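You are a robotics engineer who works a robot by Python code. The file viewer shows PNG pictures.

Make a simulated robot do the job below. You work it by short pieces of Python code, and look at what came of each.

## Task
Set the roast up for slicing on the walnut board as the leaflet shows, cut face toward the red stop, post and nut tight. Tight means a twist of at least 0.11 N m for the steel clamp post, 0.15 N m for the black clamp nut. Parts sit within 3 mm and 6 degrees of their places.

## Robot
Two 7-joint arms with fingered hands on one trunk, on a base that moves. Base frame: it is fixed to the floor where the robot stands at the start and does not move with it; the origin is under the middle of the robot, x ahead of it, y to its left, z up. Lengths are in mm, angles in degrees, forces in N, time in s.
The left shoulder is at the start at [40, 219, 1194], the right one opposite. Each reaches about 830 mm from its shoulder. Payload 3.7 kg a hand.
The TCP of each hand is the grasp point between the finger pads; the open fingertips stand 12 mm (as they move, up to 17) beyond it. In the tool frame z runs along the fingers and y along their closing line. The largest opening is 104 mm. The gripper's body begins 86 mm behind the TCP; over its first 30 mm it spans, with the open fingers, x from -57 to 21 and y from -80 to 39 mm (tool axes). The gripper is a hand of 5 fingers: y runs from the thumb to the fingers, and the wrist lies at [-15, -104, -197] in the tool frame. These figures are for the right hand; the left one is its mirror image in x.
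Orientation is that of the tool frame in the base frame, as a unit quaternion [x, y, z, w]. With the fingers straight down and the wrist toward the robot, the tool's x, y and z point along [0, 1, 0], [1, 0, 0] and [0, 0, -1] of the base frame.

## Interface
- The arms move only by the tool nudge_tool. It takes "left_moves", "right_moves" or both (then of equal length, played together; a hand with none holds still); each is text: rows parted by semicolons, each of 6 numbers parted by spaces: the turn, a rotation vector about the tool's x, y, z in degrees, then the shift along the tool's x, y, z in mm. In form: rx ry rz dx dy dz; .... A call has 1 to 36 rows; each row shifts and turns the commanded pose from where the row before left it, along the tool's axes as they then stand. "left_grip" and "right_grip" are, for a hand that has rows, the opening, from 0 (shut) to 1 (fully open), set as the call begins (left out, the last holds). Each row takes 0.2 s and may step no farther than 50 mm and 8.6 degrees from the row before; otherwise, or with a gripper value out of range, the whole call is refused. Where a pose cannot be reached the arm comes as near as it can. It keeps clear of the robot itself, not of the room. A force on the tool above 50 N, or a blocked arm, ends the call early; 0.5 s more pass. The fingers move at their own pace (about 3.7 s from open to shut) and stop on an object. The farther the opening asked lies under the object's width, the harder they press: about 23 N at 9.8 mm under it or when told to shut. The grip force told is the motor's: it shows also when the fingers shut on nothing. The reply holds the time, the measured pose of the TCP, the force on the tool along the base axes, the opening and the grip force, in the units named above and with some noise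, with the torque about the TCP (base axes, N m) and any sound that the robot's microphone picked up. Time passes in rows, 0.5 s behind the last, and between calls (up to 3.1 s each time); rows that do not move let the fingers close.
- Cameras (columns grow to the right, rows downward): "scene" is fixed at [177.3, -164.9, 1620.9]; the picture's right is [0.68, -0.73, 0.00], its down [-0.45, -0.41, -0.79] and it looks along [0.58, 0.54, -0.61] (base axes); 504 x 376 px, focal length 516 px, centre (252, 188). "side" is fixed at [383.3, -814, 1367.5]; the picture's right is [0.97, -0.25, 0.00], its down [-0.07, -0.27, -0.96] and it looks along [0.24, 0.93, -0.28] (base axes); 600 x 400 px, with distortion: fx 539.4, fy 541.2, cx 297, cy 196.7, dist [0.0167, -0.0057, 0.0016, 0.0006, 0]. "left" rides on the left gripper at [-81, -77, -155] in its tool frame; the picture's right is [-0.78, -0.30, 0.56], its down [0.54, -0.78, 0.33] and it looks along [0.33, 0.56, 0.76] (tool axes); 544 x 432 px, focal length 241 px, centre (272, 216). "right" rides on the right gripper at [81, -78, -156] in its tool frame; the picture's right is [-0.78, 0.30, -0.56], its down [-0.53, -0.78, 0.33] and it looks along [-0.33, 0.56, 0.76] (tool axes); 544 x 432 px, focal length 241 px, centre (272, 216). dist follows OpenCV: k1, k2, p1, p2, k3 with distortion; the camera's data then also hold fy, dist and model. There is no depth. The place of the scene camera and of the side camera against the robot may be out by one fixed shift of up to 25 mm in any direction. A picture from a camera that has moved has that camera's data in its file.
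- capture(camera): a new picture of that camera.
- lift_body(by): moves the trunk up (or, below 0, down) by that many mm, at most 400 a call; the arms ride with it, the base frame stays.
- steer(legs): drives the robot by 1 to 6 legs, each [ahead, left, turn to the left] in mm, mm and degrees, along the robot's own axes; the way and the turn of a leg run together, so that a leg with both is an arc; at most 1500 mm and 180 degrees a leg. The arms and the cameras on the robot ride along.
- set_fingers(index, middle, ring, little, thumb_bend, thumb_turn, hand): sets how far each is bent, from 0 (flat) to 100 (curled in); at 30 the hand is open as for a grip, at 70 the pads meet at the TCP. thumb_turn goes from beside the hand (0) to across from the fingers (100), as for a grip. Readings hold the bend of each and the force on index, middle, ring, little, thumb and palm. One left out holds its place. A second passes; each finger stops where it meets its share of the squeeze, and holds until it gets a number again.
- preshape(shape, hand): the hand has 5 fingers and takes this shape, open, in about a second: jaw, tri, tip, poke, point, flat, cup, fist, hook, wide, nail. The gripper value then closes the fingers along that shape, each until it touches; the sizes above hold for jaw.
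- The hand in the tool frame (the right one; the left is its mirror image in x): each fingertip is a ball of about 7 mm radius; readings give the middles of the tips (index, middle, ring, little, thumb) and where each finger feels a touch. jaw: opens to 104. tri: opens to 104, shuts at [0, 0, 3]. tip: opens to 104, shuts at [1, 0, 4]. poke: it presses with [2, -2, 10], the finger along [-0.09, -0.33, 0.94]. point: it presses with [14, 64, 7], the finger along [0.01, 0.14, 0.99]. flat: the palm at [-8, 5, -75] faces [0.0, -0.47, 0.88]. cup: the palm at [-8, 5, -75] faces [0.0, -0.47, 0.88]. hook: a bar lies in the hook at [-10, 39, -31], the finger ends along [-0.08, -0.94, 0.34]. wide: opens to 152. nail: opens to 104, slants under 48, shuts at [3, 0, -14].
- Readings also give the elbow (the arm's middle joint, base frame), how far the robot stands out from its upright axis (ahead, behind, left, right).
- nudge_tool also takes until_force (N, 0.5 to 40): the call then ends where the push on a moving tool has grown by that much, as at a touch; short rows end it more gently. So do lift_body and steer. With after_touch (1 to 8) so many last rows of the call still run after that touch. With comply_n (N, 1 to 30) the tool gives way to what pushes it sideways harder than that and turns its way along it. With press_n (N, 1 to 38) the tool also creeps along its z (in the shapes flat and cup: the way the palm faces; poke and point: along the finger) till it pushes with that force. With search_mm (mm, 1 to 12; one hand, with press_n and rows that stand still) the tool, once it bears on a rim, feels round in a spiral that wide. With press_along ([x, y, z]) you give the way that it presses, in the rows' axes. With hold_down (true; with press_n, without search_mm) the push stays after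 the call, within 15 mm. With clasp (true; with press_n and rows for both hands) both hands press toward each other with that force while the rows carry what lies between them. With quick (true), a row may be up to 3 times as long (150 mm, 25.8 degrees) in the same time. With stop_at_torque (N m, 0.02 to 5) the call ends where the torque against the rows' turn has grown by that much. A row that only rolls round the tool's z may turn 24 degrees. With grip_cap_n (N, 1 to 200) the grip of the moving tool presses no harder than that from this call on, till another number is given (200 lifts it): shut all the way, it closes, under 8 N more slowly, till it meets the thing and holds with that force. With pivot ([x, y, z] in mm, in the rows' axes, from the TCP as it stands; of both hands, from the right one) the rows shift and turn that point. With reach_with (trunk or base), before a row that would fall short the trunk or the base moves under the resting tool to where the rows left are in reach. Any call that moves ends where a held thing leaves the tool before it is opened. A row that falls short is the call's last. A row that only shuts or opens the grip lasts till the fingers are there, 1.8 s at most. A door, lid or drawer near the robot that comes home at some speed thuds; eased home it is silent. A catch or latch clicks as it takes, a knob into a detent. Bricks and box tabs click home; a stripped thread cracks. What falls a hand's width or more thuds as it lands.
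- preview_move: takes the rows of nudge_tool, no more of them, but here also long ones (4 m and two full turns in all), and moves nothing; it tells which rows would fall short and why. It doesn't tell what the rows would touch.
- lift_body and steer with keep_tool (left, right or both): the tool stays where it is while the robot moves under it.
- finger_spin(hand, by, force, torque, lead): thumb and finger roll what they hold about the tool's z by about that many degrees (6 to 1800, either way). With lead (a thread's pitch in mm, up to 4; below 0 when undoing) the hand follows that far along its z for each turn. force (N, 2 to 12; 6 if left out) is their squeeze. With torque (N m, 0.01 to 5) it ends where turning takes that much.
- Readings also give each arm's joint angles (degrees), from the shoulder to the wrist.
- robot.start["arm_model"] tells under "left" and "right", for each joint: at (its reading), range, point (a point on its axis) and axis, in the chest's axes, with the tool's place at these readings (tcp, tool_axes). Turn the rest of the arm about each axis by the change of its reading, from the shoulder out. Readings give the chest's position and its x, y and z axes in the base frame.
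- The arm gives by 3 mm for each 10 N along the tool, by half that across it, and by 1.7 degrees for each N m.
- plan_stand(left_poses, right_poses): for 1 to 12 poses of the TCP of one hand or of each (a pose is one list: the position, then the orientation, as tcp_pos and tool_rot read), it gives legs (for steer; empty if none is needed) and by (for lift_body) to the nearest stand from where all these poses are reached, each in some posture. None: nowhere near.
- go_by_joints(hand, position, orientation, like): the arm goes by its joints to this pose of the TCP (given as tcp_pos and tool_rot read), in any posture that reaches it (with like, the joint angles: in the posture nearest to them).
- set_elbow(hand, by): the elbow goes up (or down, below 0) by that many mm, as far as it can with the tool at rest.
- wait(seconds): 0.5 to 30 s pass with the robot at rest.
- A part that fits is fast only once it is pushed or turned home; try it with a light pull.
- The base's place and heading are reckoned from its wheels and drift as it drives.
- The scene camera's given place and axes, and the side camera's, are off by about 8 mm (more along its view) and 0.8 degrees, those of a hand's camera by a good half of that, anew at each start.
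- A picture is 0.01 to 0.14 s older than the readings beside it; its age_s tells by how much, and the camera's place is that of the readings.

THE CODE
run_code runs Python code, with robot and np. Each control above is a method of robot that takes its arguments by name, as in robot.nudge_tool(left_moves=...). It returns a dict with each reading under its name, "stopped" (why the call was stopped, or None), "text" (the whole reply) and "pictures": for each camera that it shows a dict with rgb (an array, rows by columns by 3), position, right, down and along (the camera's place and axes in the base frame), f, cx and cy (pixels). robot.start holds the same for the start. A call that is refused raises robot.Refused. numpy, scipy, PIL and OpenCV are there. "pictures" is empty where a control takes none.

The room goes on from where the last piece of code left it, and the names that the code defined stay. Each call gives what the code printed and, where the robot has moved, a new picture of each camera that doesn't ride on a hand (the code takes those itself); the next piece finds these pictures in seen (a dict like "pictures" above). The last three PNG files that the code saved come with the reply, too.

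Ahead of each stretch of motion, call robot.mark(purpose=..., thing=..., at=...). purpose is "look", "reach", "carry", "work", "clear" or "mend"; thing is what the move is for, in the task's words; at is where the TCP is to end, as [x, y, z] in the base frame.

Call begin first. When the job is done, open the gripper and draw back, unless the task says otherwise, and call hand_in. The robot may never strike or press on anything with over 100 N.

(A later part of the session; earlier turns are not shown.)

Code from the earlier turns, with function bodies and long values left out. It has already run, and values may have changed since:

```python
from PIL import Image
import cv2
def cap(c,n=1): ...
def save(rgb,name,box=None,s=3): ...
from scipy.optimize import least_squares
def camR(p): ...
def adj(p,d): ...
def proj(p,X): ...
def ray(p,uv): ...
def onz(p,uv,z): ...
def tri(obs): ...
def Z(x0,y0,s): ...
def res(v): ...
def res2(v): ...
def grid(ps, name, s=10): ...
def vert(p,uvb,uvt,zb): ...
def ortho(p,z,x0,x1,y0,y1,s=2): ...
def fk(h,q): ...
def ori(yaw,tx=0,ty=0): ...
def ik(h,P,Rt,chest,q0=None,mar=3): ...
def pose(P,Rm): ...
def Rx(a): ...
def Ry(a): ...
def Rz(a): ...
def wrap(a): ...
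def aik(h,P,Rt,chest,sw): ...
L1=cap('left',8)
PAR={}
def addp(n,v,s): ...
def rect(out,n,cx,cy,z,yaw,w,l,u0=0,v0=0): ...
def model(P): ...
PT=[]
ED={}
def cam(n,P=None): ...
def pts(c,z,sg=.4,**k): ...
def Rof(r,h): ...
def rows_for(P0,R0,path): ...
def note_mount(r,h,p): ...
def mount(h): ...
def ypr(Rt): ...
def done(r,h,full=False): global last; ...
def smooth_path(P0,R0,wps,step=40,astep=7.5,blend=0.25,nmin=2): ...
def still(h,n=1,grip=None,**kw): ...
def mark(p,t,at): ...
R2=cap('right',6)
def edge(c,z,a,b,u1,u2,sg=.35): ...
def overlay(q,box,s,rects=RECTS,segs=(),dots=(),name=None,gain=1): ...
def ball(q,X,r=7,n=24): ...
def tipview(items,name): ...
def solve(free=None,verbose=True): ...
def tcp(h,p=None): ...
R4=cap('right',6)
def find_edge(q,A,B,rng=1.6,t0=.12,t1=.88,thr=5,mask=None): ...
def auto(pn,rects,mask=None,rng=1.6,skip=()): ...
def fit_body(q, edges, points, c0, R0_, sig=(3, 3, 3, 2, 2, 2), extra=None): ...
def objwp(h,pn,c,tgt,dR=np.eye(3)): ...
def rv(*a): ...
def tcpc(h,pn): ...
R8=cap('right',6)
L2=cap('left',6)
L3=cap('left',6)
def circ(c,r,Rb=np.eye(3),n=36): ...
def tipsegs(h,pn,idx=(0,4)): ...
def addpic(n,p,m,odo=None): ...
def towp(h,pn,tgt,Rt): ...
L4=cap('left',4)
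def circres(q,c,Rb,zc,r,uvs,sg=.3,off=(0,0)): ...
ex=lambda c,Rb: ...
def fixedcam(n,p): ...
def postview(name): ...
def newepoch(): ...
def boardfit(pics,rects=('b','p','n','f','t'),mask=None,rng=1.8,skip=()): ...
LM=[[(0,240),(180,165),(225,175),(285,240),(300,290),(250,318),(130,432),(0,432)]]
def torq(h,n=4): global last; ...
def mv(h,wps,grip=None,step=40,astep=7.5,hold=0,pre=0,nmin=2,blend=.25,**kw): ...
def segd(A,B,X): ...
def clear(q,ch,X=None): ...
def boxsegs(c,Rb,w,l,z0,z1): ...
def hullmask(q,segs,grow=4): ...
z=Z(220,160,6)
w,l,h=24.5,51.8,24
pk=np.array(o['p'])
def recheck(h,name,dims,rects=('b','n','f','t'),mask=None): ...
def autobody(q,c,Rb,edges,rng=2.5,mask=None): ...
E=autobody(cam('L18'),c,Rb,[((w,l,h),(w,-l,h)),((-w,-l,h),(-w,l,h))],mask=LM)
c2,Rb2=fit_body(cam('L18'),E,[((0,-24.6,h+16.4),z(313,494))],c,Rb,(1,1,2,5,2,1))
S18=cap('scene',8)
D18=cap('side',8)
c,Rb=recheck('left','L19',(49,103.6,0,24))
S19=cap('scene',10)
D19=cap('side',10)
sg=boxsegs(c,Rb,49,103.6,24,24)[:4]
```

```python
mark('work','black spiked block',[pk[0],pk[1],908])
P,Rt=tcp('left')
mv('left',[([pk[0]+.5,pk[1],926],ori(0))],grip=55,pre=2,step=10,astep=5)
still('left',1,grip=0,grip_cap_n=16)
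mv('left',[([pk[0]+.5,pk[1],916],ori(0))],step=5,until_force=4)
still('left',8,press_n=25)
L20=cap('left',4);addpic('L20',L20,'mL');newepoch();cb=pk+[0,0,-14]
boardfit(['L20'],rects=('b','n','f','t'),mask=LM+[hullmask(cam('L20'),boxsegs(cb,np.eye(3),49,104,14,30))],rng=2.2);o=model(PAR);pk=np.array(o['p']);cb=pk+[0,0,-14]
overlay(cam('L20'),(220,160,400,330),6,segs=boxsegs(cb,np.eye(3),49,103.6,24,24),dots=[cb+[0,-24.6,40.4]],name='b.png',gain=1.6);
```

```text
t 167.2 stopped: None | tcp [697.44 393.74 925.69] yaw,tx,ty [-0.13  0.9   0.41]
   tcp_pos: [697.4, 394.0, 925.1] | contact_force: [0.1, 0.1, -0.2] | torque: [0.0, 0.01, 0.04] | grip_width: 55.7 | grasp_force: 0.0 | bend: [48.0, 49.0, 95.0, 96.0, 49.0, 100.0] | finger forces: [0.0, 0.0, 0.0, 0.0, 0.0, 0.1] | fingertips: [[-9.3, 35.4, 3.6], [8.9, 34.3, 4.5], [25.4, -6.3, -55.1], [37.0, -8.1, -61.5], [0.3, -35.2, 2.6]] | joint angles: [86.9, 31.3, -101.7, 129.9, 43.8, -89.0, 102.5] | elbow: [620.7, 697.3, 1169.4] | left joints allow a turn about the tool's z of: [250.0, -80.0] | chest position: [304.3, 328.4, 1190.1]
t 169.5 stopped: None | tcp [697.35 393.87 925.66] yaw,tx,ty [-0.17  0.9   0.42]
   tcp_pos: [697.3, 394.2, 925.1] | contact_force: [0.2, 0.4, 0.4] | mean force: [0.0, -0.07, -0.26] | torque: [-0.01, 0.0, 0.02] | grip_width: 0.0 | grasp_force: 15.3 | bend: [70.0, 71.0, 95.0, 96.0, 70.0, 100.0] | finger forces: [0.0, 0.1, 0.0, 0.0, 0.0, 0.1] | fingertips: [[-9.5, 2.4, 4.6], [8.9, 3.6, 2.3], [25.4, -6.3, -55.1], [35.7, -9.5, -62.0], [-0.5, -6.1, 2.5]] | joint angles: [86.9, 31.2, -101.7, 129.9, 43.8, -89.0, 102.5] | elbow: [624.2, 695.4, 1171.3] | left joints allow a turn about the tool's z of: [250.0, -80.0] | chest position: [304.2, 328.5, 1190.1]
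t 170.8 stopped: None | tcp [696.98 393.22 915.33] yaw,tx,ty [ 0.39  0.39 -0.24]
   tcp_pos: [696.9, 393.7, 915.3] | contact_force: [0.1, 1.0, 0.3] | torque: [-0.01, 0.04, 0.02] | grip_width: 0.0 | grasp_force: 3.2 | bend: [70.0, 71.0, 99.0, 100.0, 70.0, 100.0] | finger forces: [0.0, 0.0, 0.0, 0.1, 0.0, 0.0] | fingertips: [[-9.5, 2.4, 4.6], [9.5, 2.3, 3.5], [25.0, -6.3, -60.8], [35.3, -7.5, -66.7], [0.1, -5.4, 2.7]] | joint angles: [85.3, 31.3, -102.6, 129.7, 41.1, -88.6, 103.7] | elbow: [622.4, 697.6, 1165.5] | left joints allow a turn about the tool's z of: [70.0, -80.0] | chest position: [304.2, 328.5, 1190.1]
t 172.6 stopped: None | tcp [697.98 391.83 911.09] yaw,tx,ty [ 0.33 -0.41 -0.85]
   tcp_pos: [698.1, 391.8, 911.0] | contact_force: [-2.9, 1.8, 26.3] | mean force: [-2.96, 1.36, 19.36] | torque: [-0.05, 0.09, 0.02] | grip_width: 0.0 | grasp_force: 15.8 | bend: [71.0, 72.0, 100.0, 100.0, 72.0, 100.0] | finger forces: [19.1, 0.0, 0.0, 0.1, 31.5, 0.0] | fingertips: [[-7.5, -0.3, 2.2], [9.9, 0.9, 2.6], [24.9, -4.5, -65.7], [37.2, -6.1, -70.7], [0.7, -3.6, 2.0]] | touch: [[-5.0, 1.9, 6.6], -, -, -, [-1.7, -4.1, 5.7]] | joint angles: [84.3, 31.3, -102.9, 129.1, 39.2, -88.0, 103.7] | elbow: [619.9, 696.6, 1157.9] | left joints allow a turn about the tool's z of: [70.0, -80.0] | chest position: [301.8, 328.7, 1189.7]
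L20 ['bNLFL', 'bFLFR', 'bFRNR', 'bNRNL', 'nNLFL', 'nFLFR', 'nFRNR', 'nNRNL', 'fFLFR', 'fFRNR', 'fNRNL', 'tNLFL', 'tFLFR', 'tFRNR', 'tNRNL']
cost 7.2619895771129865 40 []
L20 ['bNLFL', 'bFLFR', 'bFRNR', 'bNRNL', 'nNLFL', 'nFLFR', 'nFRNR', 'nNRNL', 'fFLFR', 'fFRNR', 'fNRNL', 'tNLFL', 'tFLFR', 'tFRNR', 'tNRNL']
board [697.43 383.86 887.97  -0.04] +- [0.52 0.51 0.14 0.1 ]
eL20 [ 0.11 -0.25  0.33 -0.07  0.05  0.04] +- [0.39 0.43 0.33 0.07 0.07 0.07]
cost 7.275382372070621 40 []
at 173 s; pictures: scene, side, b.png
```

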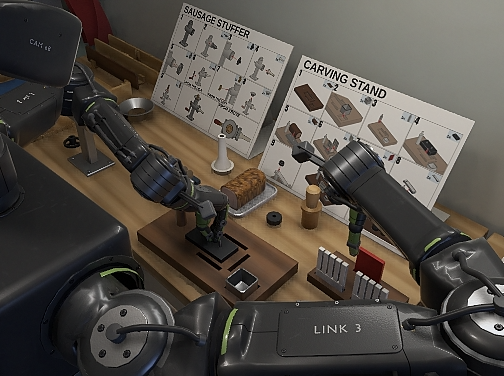

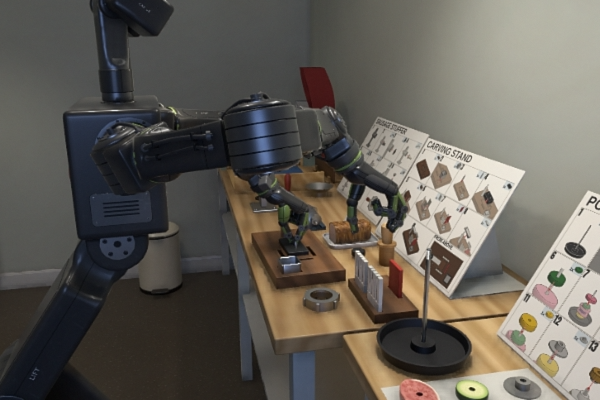

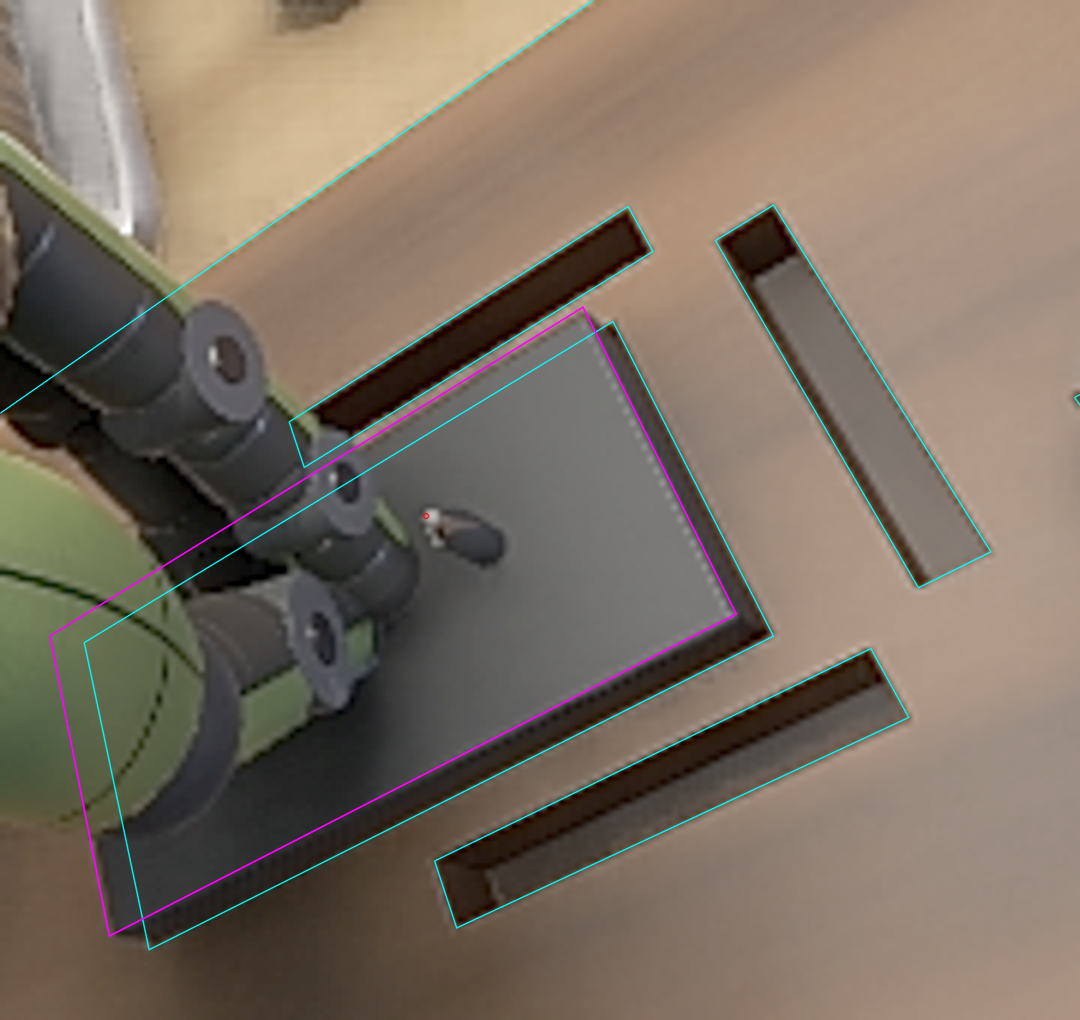

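```python
def warp(p,quad,W=1200,H=640,m=40):
    M=cv2.getPerspectiveTransform(np.float32(quad)-.5,np.float32([[m,m],[W+m,m],[W+m,H+m],[m,H+m]])-.5)
    im=cv2.warpPerspective(p['rgb'],M,(W+2*m,H+2*m),flags=cv2.INTER_CUBIC);return (255*(im/255.)**(1/1.8)).astype(np.uint8)
a=warp(L3,np.array([(746,312),(899,83),(984,178),(844,395)])/2.4)
b=warp(R8,np.array([(482,230),(653,366),(595,441),(425,325)])/2.4)
Image.fromarray(np.vstack([a,b])).save('a.png')
grid([(L4['rgb'],(200,290,420,432))],'b.png',5)
grid([(L2['rgb'],(295,255,400,360)),(R4['rgb'],(105,0,225,105))],'c.png',6)
```

```text
at 173 s; pictures: a.png, b.png, c.png
```

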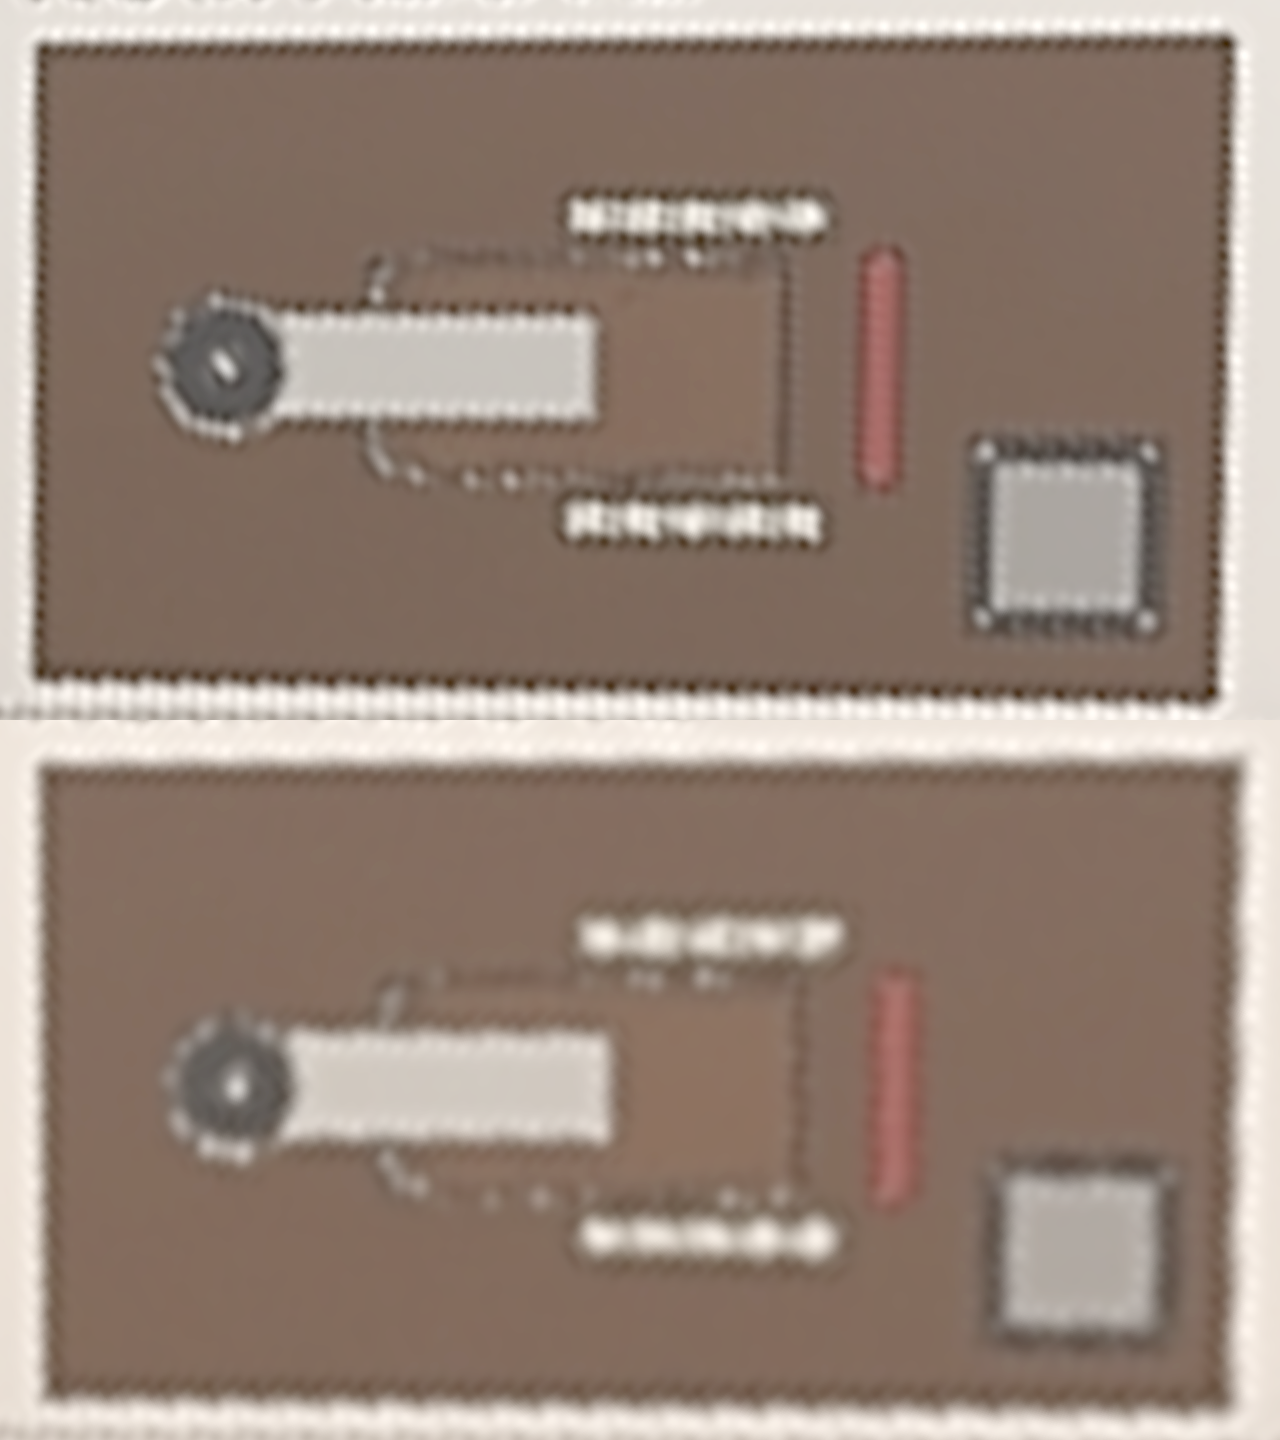

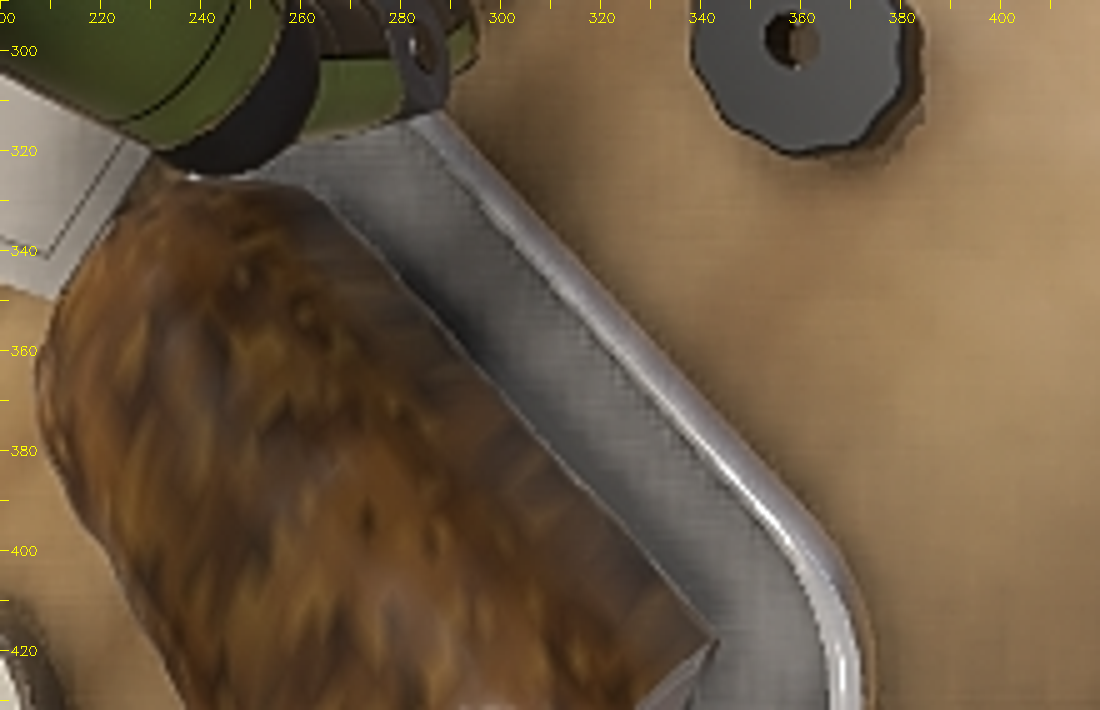

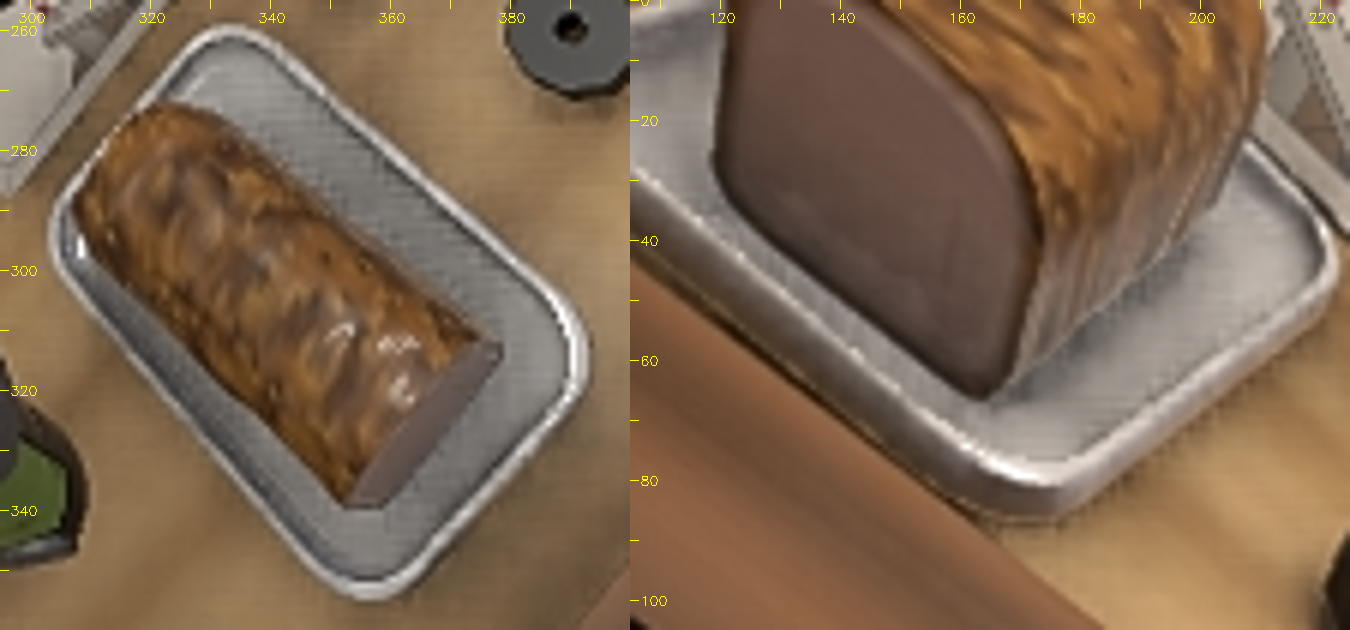

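```python
RO={'R4':[Z(105,0,6)(u-630,v) for u,v in[(725,20),(719,90),(714,160),(725,190),(770,235),(850,297),(930,370),(985,400),(1015,365),(1032,290),(1042,230),(1025,165),(985,100),(940,55),(880,5)]],
'L11':[Z(235,200,8)(*u) for u in[(310,48),(385,95),(398,130),(345,230),(290,312),(262,326),(215,308),(165,275),(160,215),(195,150),(235,95)]],
'L1':[Z(385,60,8)(*u) for u in[(487,1043),(560,1005),(650,950),(735,903),(766,865),(768,810),(720,808),(640,850),(560,895),(500,945),(480,990)]],
'L2':[Z(295,255,6)(*u) for u in[(500,348),(498,365),(440,440),(385,502),(345,507),(375,455),(420,395),(470,350)]]}
def sdf(u,v,W,H,Rt_,Rb_):
    r=Rt_ if v>H/2 else Rb_;p=np.abs([u,v-H/2])-[W/2-r,H/2-r];return np.linalg.norm(np.maximum(p,0))+min(max(p),0)-r
def facepts(q,c,Rb,uvs):
    out=[]
    for uv in uvs:
        d=ray(q,uv);n=Rb[:,1];X=q['position']+d*((c-q['position'])@n)/(d@n);out.append((Rb.T@(X-c),abs(d@n)))
    return out
CQ={k:cam(k) for k in RO}
def f(v):
    Rb=Rz(np.radians(v[3]-90));return np.array([sdf(p[0],p[2],*v[4:])*np.sqrt(wt) for k in RO for p,wt in facepts(CQ[k],v[:3],Rb,RO[k])])
s=least_squares(f,[830,474,863,0,52,50,18,5]);print(s.x,np.std(s.fun),np.sqrt(np.diag(np.linalg.inv(s.jac.T@s.jac)))*np.std(s.fun));RF=s.x
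def outline(W,H,Rt_,Rb_,n=6):
    ps=[]
    for (cx,cz,r,a0) in((W/2-Rt_,H-Rt_,Rt_,0),(-W/2+Rt_,H-Rt_,Rt_,90),(-W/2+Rb_,Rb_,Rb_,180),(W/2-Rb_,Rb_,Rb_,270)):
        ps+=[(cx+r*np.cos(a),cz+r*np.sin(a)) for a in np.radians(np.linspace(a0,a0+90,n))]
    return ps
def roastsegs(c,Rb,ys=(0,30,60,90)):
    out=[];ol=outline(*RF[4:])
    for y in ys:
        ps=[c+Rb@[a,y,b] for a,b in ol];out+=[(ps[i],ps[(i+1)%len(ps)]) for i in range(len(ps))]
    return out
Rr=Rz(np.radians(RF[3]-90));sg=roastsegs(RF[:3],Rr)
Image.fromarray(np.hstack([overlay(cam('L2'),(295,255,400,360),6,[],segs=sg),overlay(cam('L1'),(392,105,497,210),6,[],segs=sg)])).save('a.png')
Image.fromarray(np.hstack([overlay(cam('L3'),(235,312,375,432),5,[],segs=sg),overlay(cam('R1'),(130,120,205,195),8,[],segs=sg)])).save('b.png')
```

```text
[824.69 467.57 865.6    0.47  54.14  50.51  19.51   8.09] 0.6069024717391812 [0.13 0.19 0.37 0.31 0.51 0.44 1.19 1.14]
at 173 s; pictures: a.png, b.png
```

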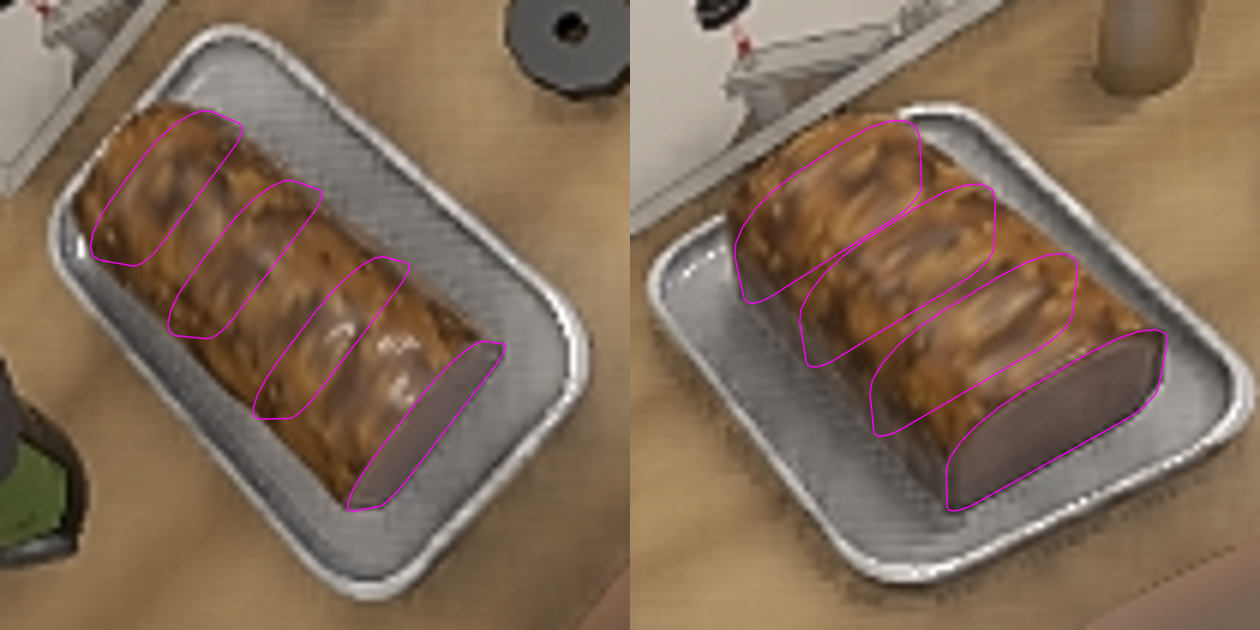

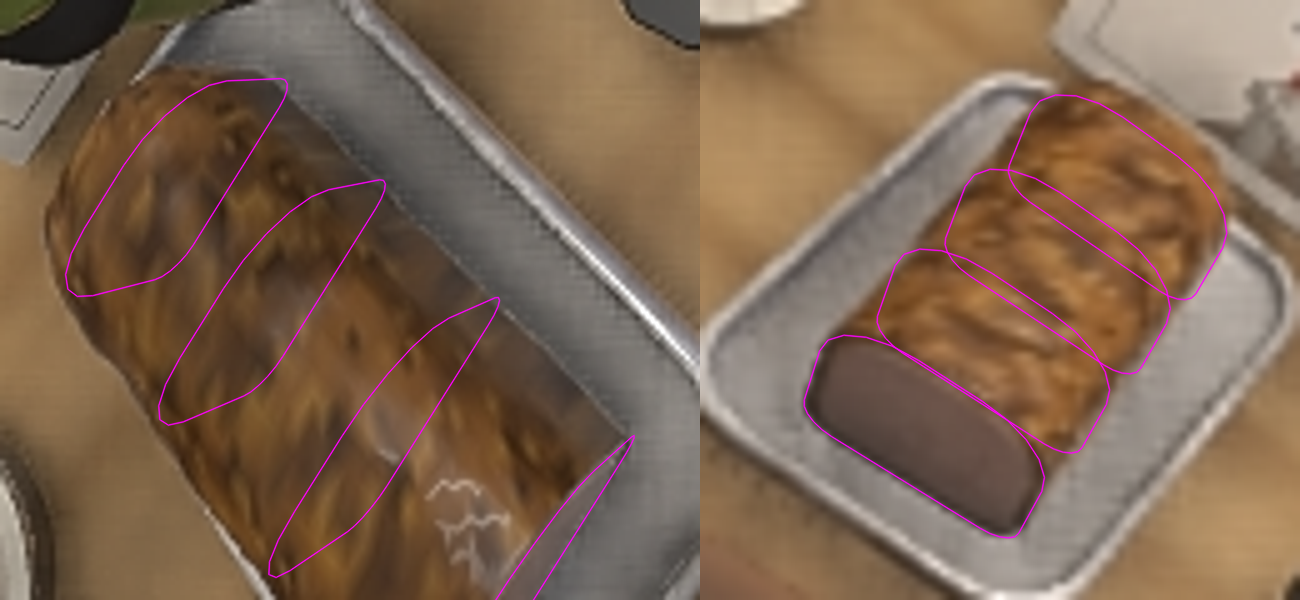

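```python
ryaw=1.5;Rr=Rz(np.radians(ryaw-90));rf=np.array([824.7,467.8,865.6]);rc=rf+Rr@[0,52,0]
mark('reach','roast',rc+[0,0,29.5])
P,Rt=tcp('left')
mv('left',[(P+[5,0,110],ori(-10)),([rc[0]-10,rc[1]-5,1025],ori(ryaw-85)),([rc[0],rc[1],960],ori(ryaw-90))],grip=78,step=36,blend=.22)
L21=cap('left',6);addpic('L21',L21,'mL')
overlay(cam('L21'),(0,0,544,432),2.4,segs=roastsegs(rf,Rr)+boxsegs(cb,np.eye(3),49,103.6,24,24),name='a.png',gain=1.2)
S21=cap('scene',8);D21=cap('side',8);sg=boxsegs(cb,np.eye(3),49,103.6,24,24);dots=[cb+[0,24.6,40.4],cb+[0,-24.6,40.4]]
Image.fromarray(np.hstack([overlay(fixedcam('S',S21),(178,215,248,278),10,['p'],segs=sg,dots=dots,gain=1.8),overlay(fixedcam('D',D21),(270,220,320,265),14,['p'],segs=sg,dots=dots,gain=1.8)])).save('c.png')
```

```text
t 176.5 stopped: None | tcp [876.08 470.04 948.04] yaw,tx,ty [-88.6    0.49  -0.44]
   tcp_pos: [875.8, 470.1, 948.3] | contact_force: [0.3, 0.3, -0.2] | torque: [0.02, 0.03, 0.0] | grip_width: 77.9 | grasp_force: 0.0 | bend: [40.0, 40.0, 95.0, 96.0, 39.0, 99.0] | finger forces: [0.1, 0.0, 0.1, 0.0, 0.0, 0.1] | fingertips: [[-9.4, 45.7, 4.5], [9.7, 45.8, 3.7], [24.6, -7.0, -55.9], [37.0, -7.7, -61.8], [0.6, -46.8, 3.5]] | joint angles: [82.4, 31.4, -83.5, 60.5, 116.0, -72.0, -65.3] | elbow: [621.4, 699.3, 1155.8] | left joints allow a turn about the tool's z of: [30.0, -210.0] | chest position: [305.5, 329.0, 1189.0]
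at 177 s; pictures: scene, side, a.png, c.png
```

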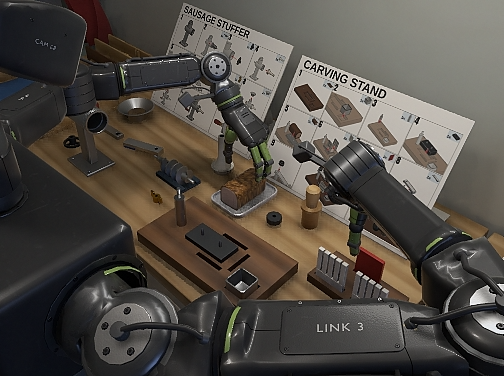

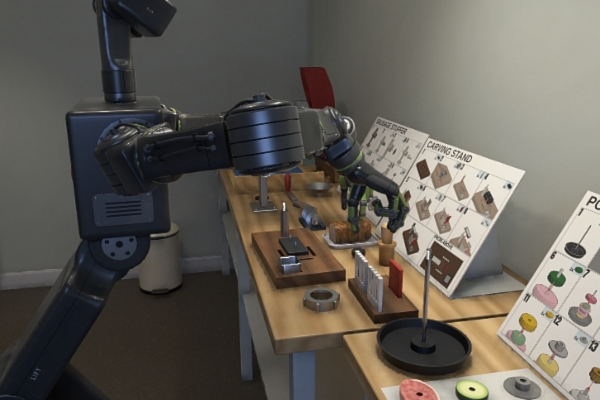

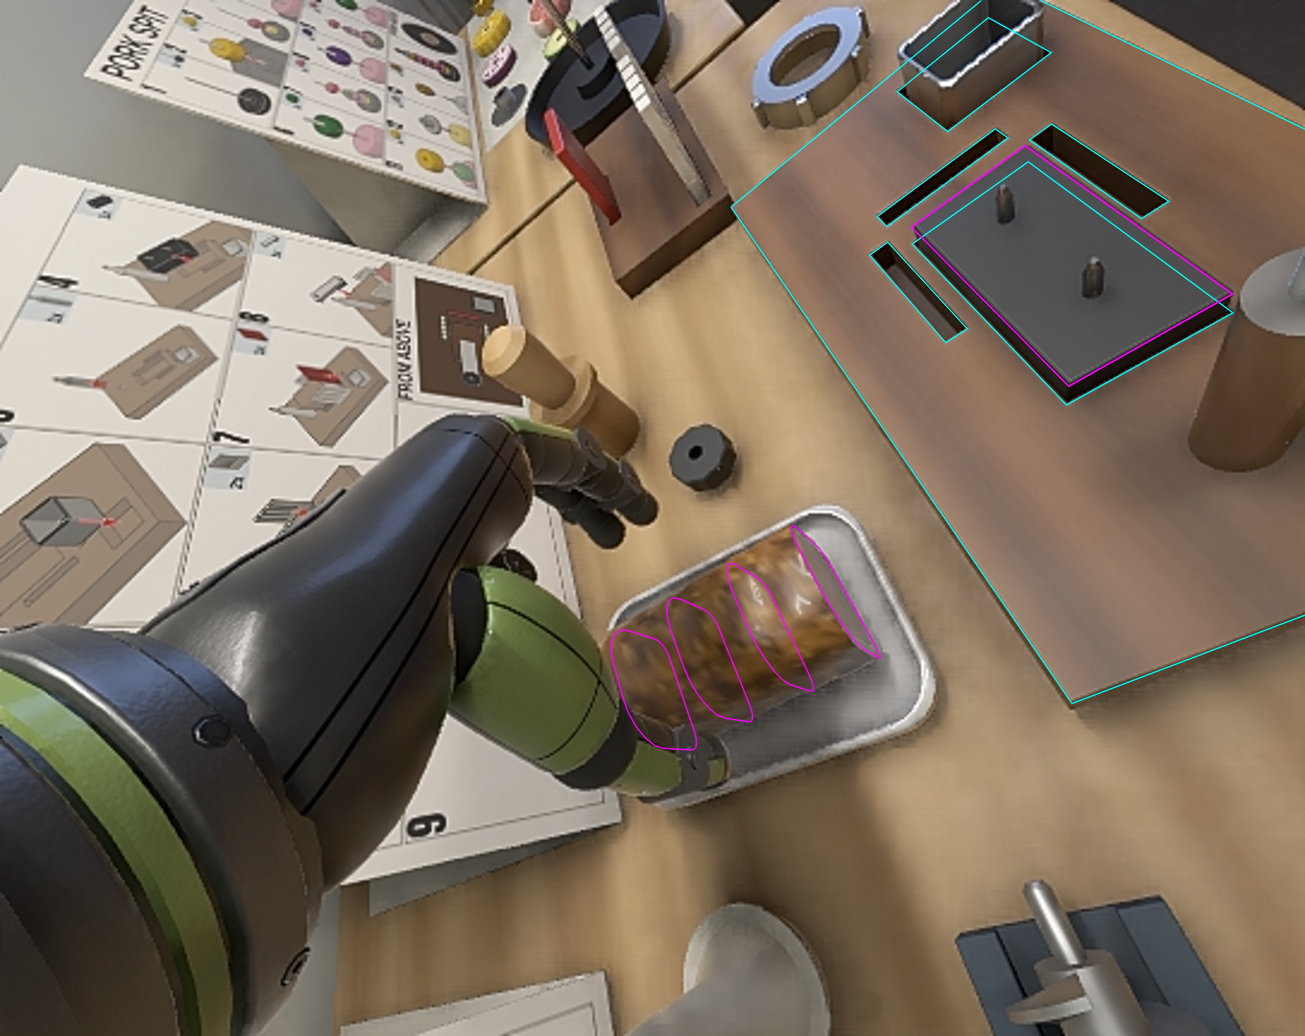

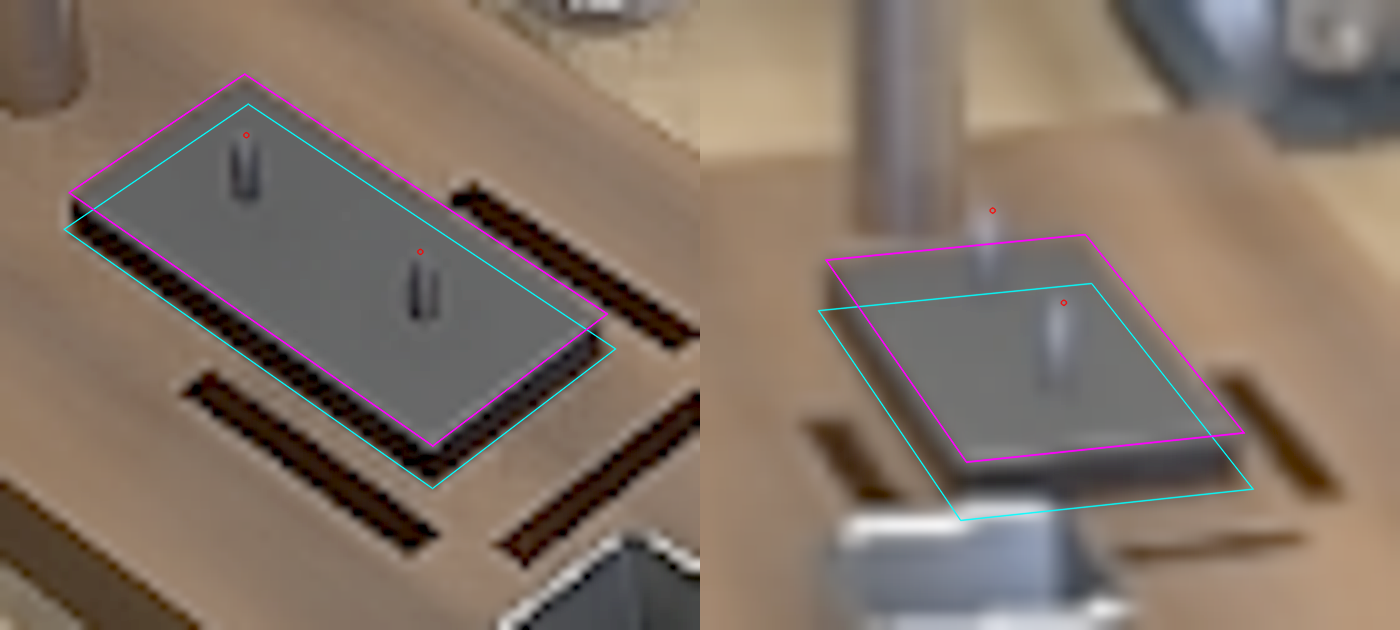

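```python
boardfit(['L21'],rects=('b','n','f','t'),mask=LM+[hullmask(cam('L21'),boxsegs(cb,np.eye(3),49,104,14,24),2)],rng=2.2)
solve(free=['board','eL20','eL21']);o=model(PAR);pk=np.array(o['p']);cb=pk+[0,0,-14]
overlay(cam('L21'),(370,50,530,180),7,[],segs=boxsegs(cb,np.eye(3),49,103.6,24,24)+circ(cb+[0,24.6,24],3)+circ(cb+[0,-24.6,24],3),dots=[cb+[0,24.6,40.4],cb+[0,-24.6,40.4]],name='a.png',gain=1.6)
overlay(cam('L21'),(245,205,385,325),7,[],segs=roastsegs(rf,Rr),name='c.png',gain=1.4)
mv('left',[towp('left','L21',[rc[0],rc[1]-.6,894],ori(ryaw-90))],step=14)
still('left',1,grip=35,grip_cap_n=18)
L22=cap('left',6);addpic('L22',L22,'mL')
boardfit(['L22'],rects=('b','n','f','t'),mask=LM+[hullmask(cam('L22'),boxsegs(cb,np.eye(3),49,104,14,24),2)],rng=2.2)
overlay(cam('L22'),(220,170,400,330),6,[],segs=roastsegs(rf,Rr),name='b.png',gain=1.4);
```

```text
L21 ['bNLFL', 'bFLFR', 'bFRNR', 'bNRNL', 'nNLFL', 'nFLFR', 'nFRNR', 'nNRNL', 'fNLFL', 'fFLFR', 'fFRNR', 'fNRNL', 'tNLFL', 'tFLFR', 'tFRNR', 'tNRNL']
cost 12.629690089663892 72 []
L21 ['bNLFL', 'bFLFR', 'bFRNR', 'bNRNL', 'nNLFL', 'nFLFR', 'nFRNR', 'nNRNL', 'fNLFL', 'fFLFR', 'fFRNR', 'fNRNL', 'tNLFL', 'tFLFR', 'tFRNR', 'tNRNL']
board [697.46 383.84 887.96  -0.09] +- [0.08 0.06 0.1  0.05]
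eL21 [ 0.03  0.21 -0.6  -0.02 -0.05 -0.02] +- [0.27 0.27 0.25 0.05 0.06 0.06]
cost 12.766706486257574 72 []
board [697.4  383.6  887.96  -0.12] +- [0.37 0.36 0.14 0.07]
eL20 [ 0.25 -0.27  0.22 -0.05  0.07  0.08] +- [0.33 0.35 0.27 0.06 0.06 0.06]
eL21 [ 0.01  0.06 -0.47  0.   -0.05 -0.01] +- [0.35 0.36 0.31 0.06 0.06 0.06]
cost 12.460367090310417 78 []
t 178.1 stopped: None | tcp [877.46 467.77 892.81] yaw,tx,ty [-88.41   0.17  -0.17]
   tcp_pos: [876.8, 466.8, 891.9] | contact_force: [-0.1, 0.2, -0.3] | torque: [0.0, 0.0, -0.01] | grip_width: 77.9 | grasp_force: 0.0 | bend: [40.0, 40.0, 95.0, 96.0, 39.0, 99.0] | finger forces: [0.0, 0.0, 0.1, 0.0, 0.0, 0.2] | fingertips: [[-9.4, 45.7, 4.5], [9.7, 45.8, 3.7], [24.6, -7.0, -55.9], [37.0, -7.7, -61.8], [0.6, -46.8, 3.5]] | joint angles: [76.5, 29.8, -82.7, 57.3, 114.2, -68.4, -69.6] | elbow: [621.0, 688.4, 1124.9] | left joints allow a turn about the tool's z of: [30.0, -210.0] | chest position: [305.4, 329.1, 1188.9]
t 179.4 stopped: None | tcp [877.53 467.7  892.92] yaw,tx,ty [-88.48   0.16  -0.17]
   tcp_pos: [876.8, 466.8, 892.0] | contact_force: [-0.4, -0.4, -0.9] | mean force: [0.13, 0.08, 0.25] | torque: [-0.02, -0.01, 0.02] | grip_width: 45.5 | grasp_force: 18.1 | bend: [53.0, 53.0, 98.0, 99.0, 52.0, 100.0] | finger forces: [8.9, 8.1, 0.1, 0.0, 16.9, 0.0] | fingertips: [[-8.8, 29.3, 4.2], [8.9, 29.9, 3.6], [24.4, -6.6, -59.9], [36.3, -6.6, -65.7], [0.5, -32.8, 3.5]] | touch: [[-8.9, 24.9, 4.5], [9.4, 25.2, 3.8], -, -, [-0.3, -27.5, 3.1]] | joint angles: [76.5, 29.8, -82.7, 57.2, 114.3, -68.4, -69.7] | elbow: [621.0, 688.4, 1124.9] | left joints allow a turn about the tool's z of: [30.0, -210.0] | chest position: [305.5, 329.0, 1188.9]
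L22 ['bFLFR', 'bFRNR', 'nNLFL', 'nNRNL', 'fNLFL', 'fFLFR', 'fFRNR', 'fNRNL', 'tNLFL', 'tFLFR', 'tFRNR']
cost 15.70895844359584 94 []
L22 ['bNLFL', 'bFLFR', 'bFRNR', 'nNLFL', 'nNRNL', 'fNLFL', 'fFLFR', 'fFRNR', 'fNRNL', 'tNLFL', 'tFLFR', 'tFRNR']
board [697.4  383.58 887.94  -0.13] +- [0.05 0.05 0.07 0.04]
eL22 [ 0.51  0.18  0.01 -0.01 -0.08  0.02] +- [0.23 0.22 0.22 0.05 0.05 0.06]
cost 20.98220862406705 96 []
at 179 s; pictures: scene, side, a.png, c.png, b.png
```

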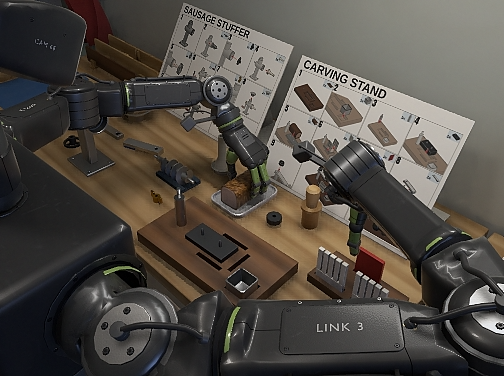

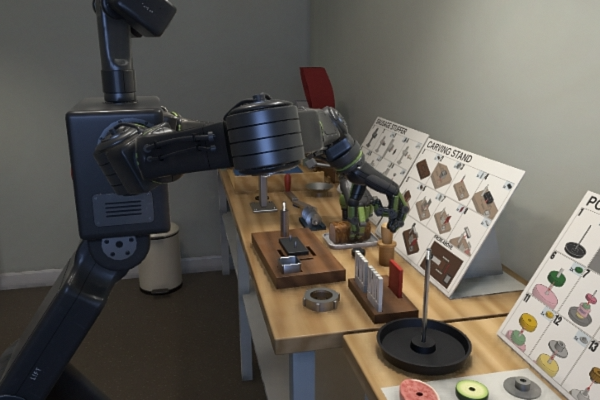

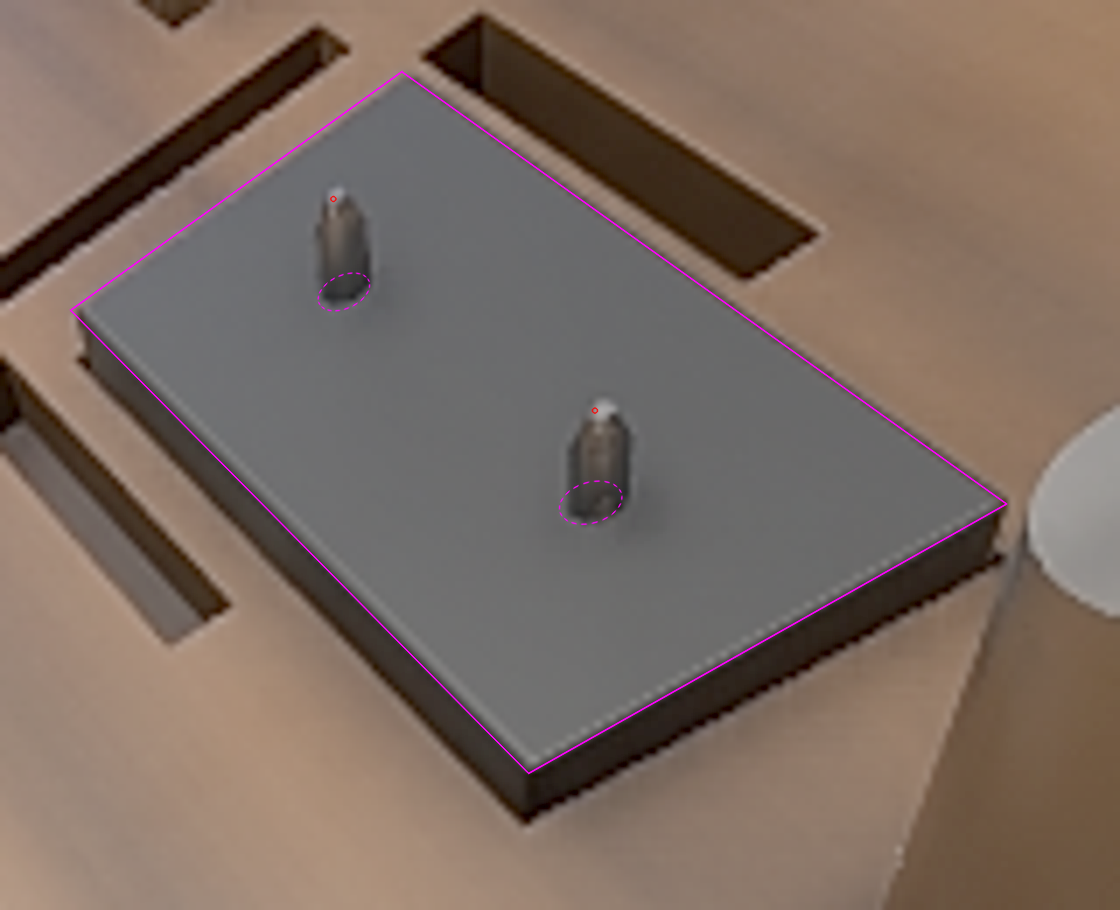

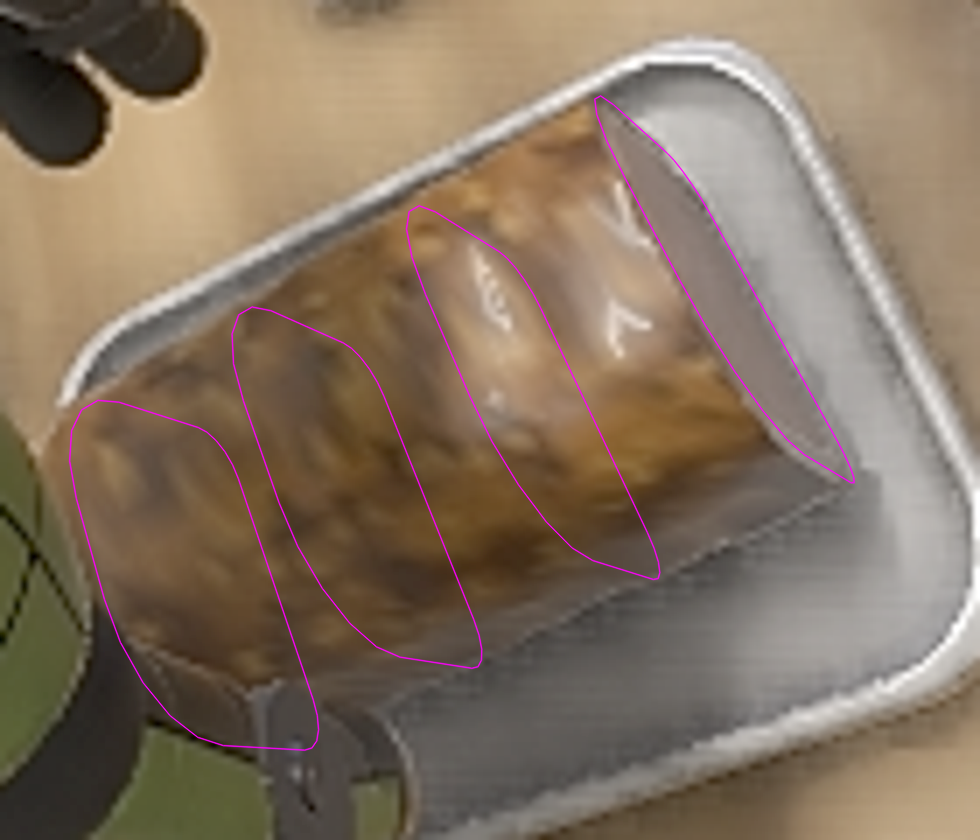

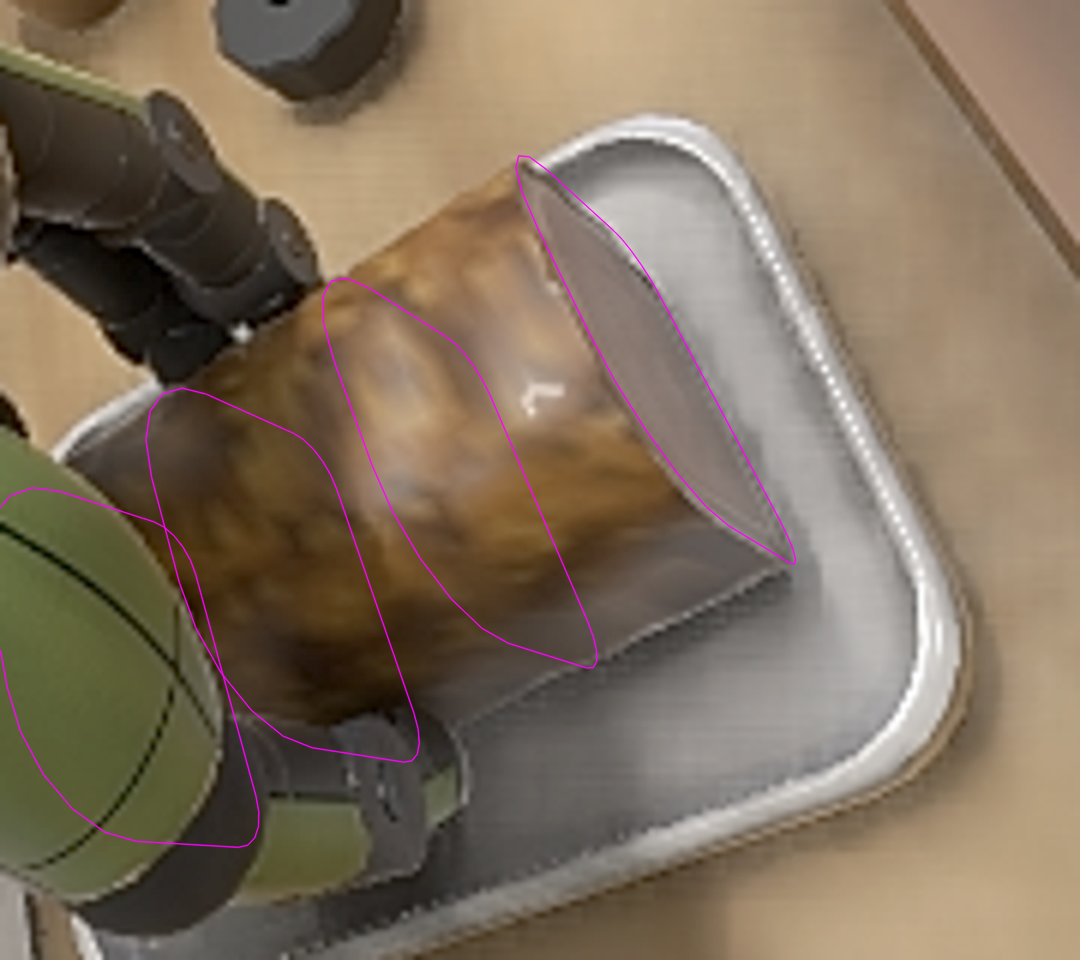

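```python
Pc,Rc_=tcpc('left','L22');P,Rt=tcp('left')
rc2=rc+[.4,.2,0];inh=(Rc_.T@(rc2-Pc),Rc_.T@Rr);print(inh[0])
Rn=Rz(np.radians(PAR['board'][3]+.4))@inh[1].T;seat=np.array([pk[0]-.5,pk[1],898]);tg=seat+[0,0,26]-Rn@inh[0]
mark('carry','roast',tg-[0,0,26]);CMD=tg.copy()
mv('left',[(P+[0,0,85],Rt),([780,410,1000],ori(-30)),([tg[0]+3,tg[1],995],Rn),(tg,Rn)],step=32,blend=.22,hold=1)
L23=cap('left',6);addpic('L23',L23,'mL');PT.clear();ED.clear()
c,Rb=recheck('left','L23',(54,104,-26,50))
overlay(cam('L23'),(220,170,400,330),6,segs=roastsegs(c-Rb@[0,52,0],Rb),name='b.png',gain=1.4)
S23=cap('scene',8);D23=cap('side',8);sg=roastsegs(c-Rb@[0,52,0],Rb,(0,90))
Image.fromarray(np.hstack([overlay(fixedcam('S',S23),(175,195,250,275),9,['p'],segs=sg,gain=1.6),overlay(fixedcam('D',D23),(268,205,323,265),12,['p'],segs=sg,gain=1.6)])).save('c.png');print(tg,seat)
```

```text
[-1.01 -0.49 28.05]
t 183.7 stopped: None | tcp [696.9  394.06 953.28] yaw,tx,ty [ 0.14  0.1  -0.1 ]
   tcp_pos: [696.6, 393.7, 953.0] | contact_force: [-1.0, -0.6, -2.6] | torque: [0.03, -0.03, 0.02] | grip_width: 44.1 | grasp_force: 17.9 | bend: [53.0, 53.0, 100.0, 100.0, 55.0, 100.0] | finger forces: [9.2, 8.1, 0.0, 0.0, 17.2, 0.0] | fingertips: [[-7.9, 29.2, 3.5], [9.3, 28.9, 3.8], [24.5, -5.0, -65.1], [36.4, -4.5, -70.4], [-1.0, -33.3, 3.2]] | touch: [[-8.0, 25.0, 3.9], [9.4, 24.7, 4.2], -, -, [-1.5, -28.8, 3.7]] | joint angles: [91.8, 31.6, -101.2, 131.6, 47.9, -89.1, 103.6] | elbow: [623.3, 698.1, 1198.9] | left joints allow a turn about the tool's z of: [250.0, -80.0] | chest position: [305.0, 328.7, 1192.2]
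L23 ['bNLFL', 'bFLFR', 'bFRNR', 'bNRNL', 'nNLFL', 'nFLFR', 'nFRNR', 'nNRNL', 'fFLFR', 'fFRNR', 'fNRNL', 'tNLFL', 'tFLFR', 'tFRNR', 'tNRNL']
cost 7.625814939785336 36 []
L23 ['bNLFL', 'bFLFR', 'bFRNR', 'bNRNL', 'nNLFL', 'nFLFR', 'nFRNR', 'nNRNL', 'fFLFR', 'fFRNR', 'tNLFL', 'tFLFR', 'tFRNR', 'tNRNL']
cost 7.730016101572848 36 []
obj [696.6  393.03 924.38] [ 0.01 -0.08  0.09]
[697.49 394.63 952.04] [696.92 393.55 898.  ]
at 184 s; pictures: scene, side, b.png, c.png
```

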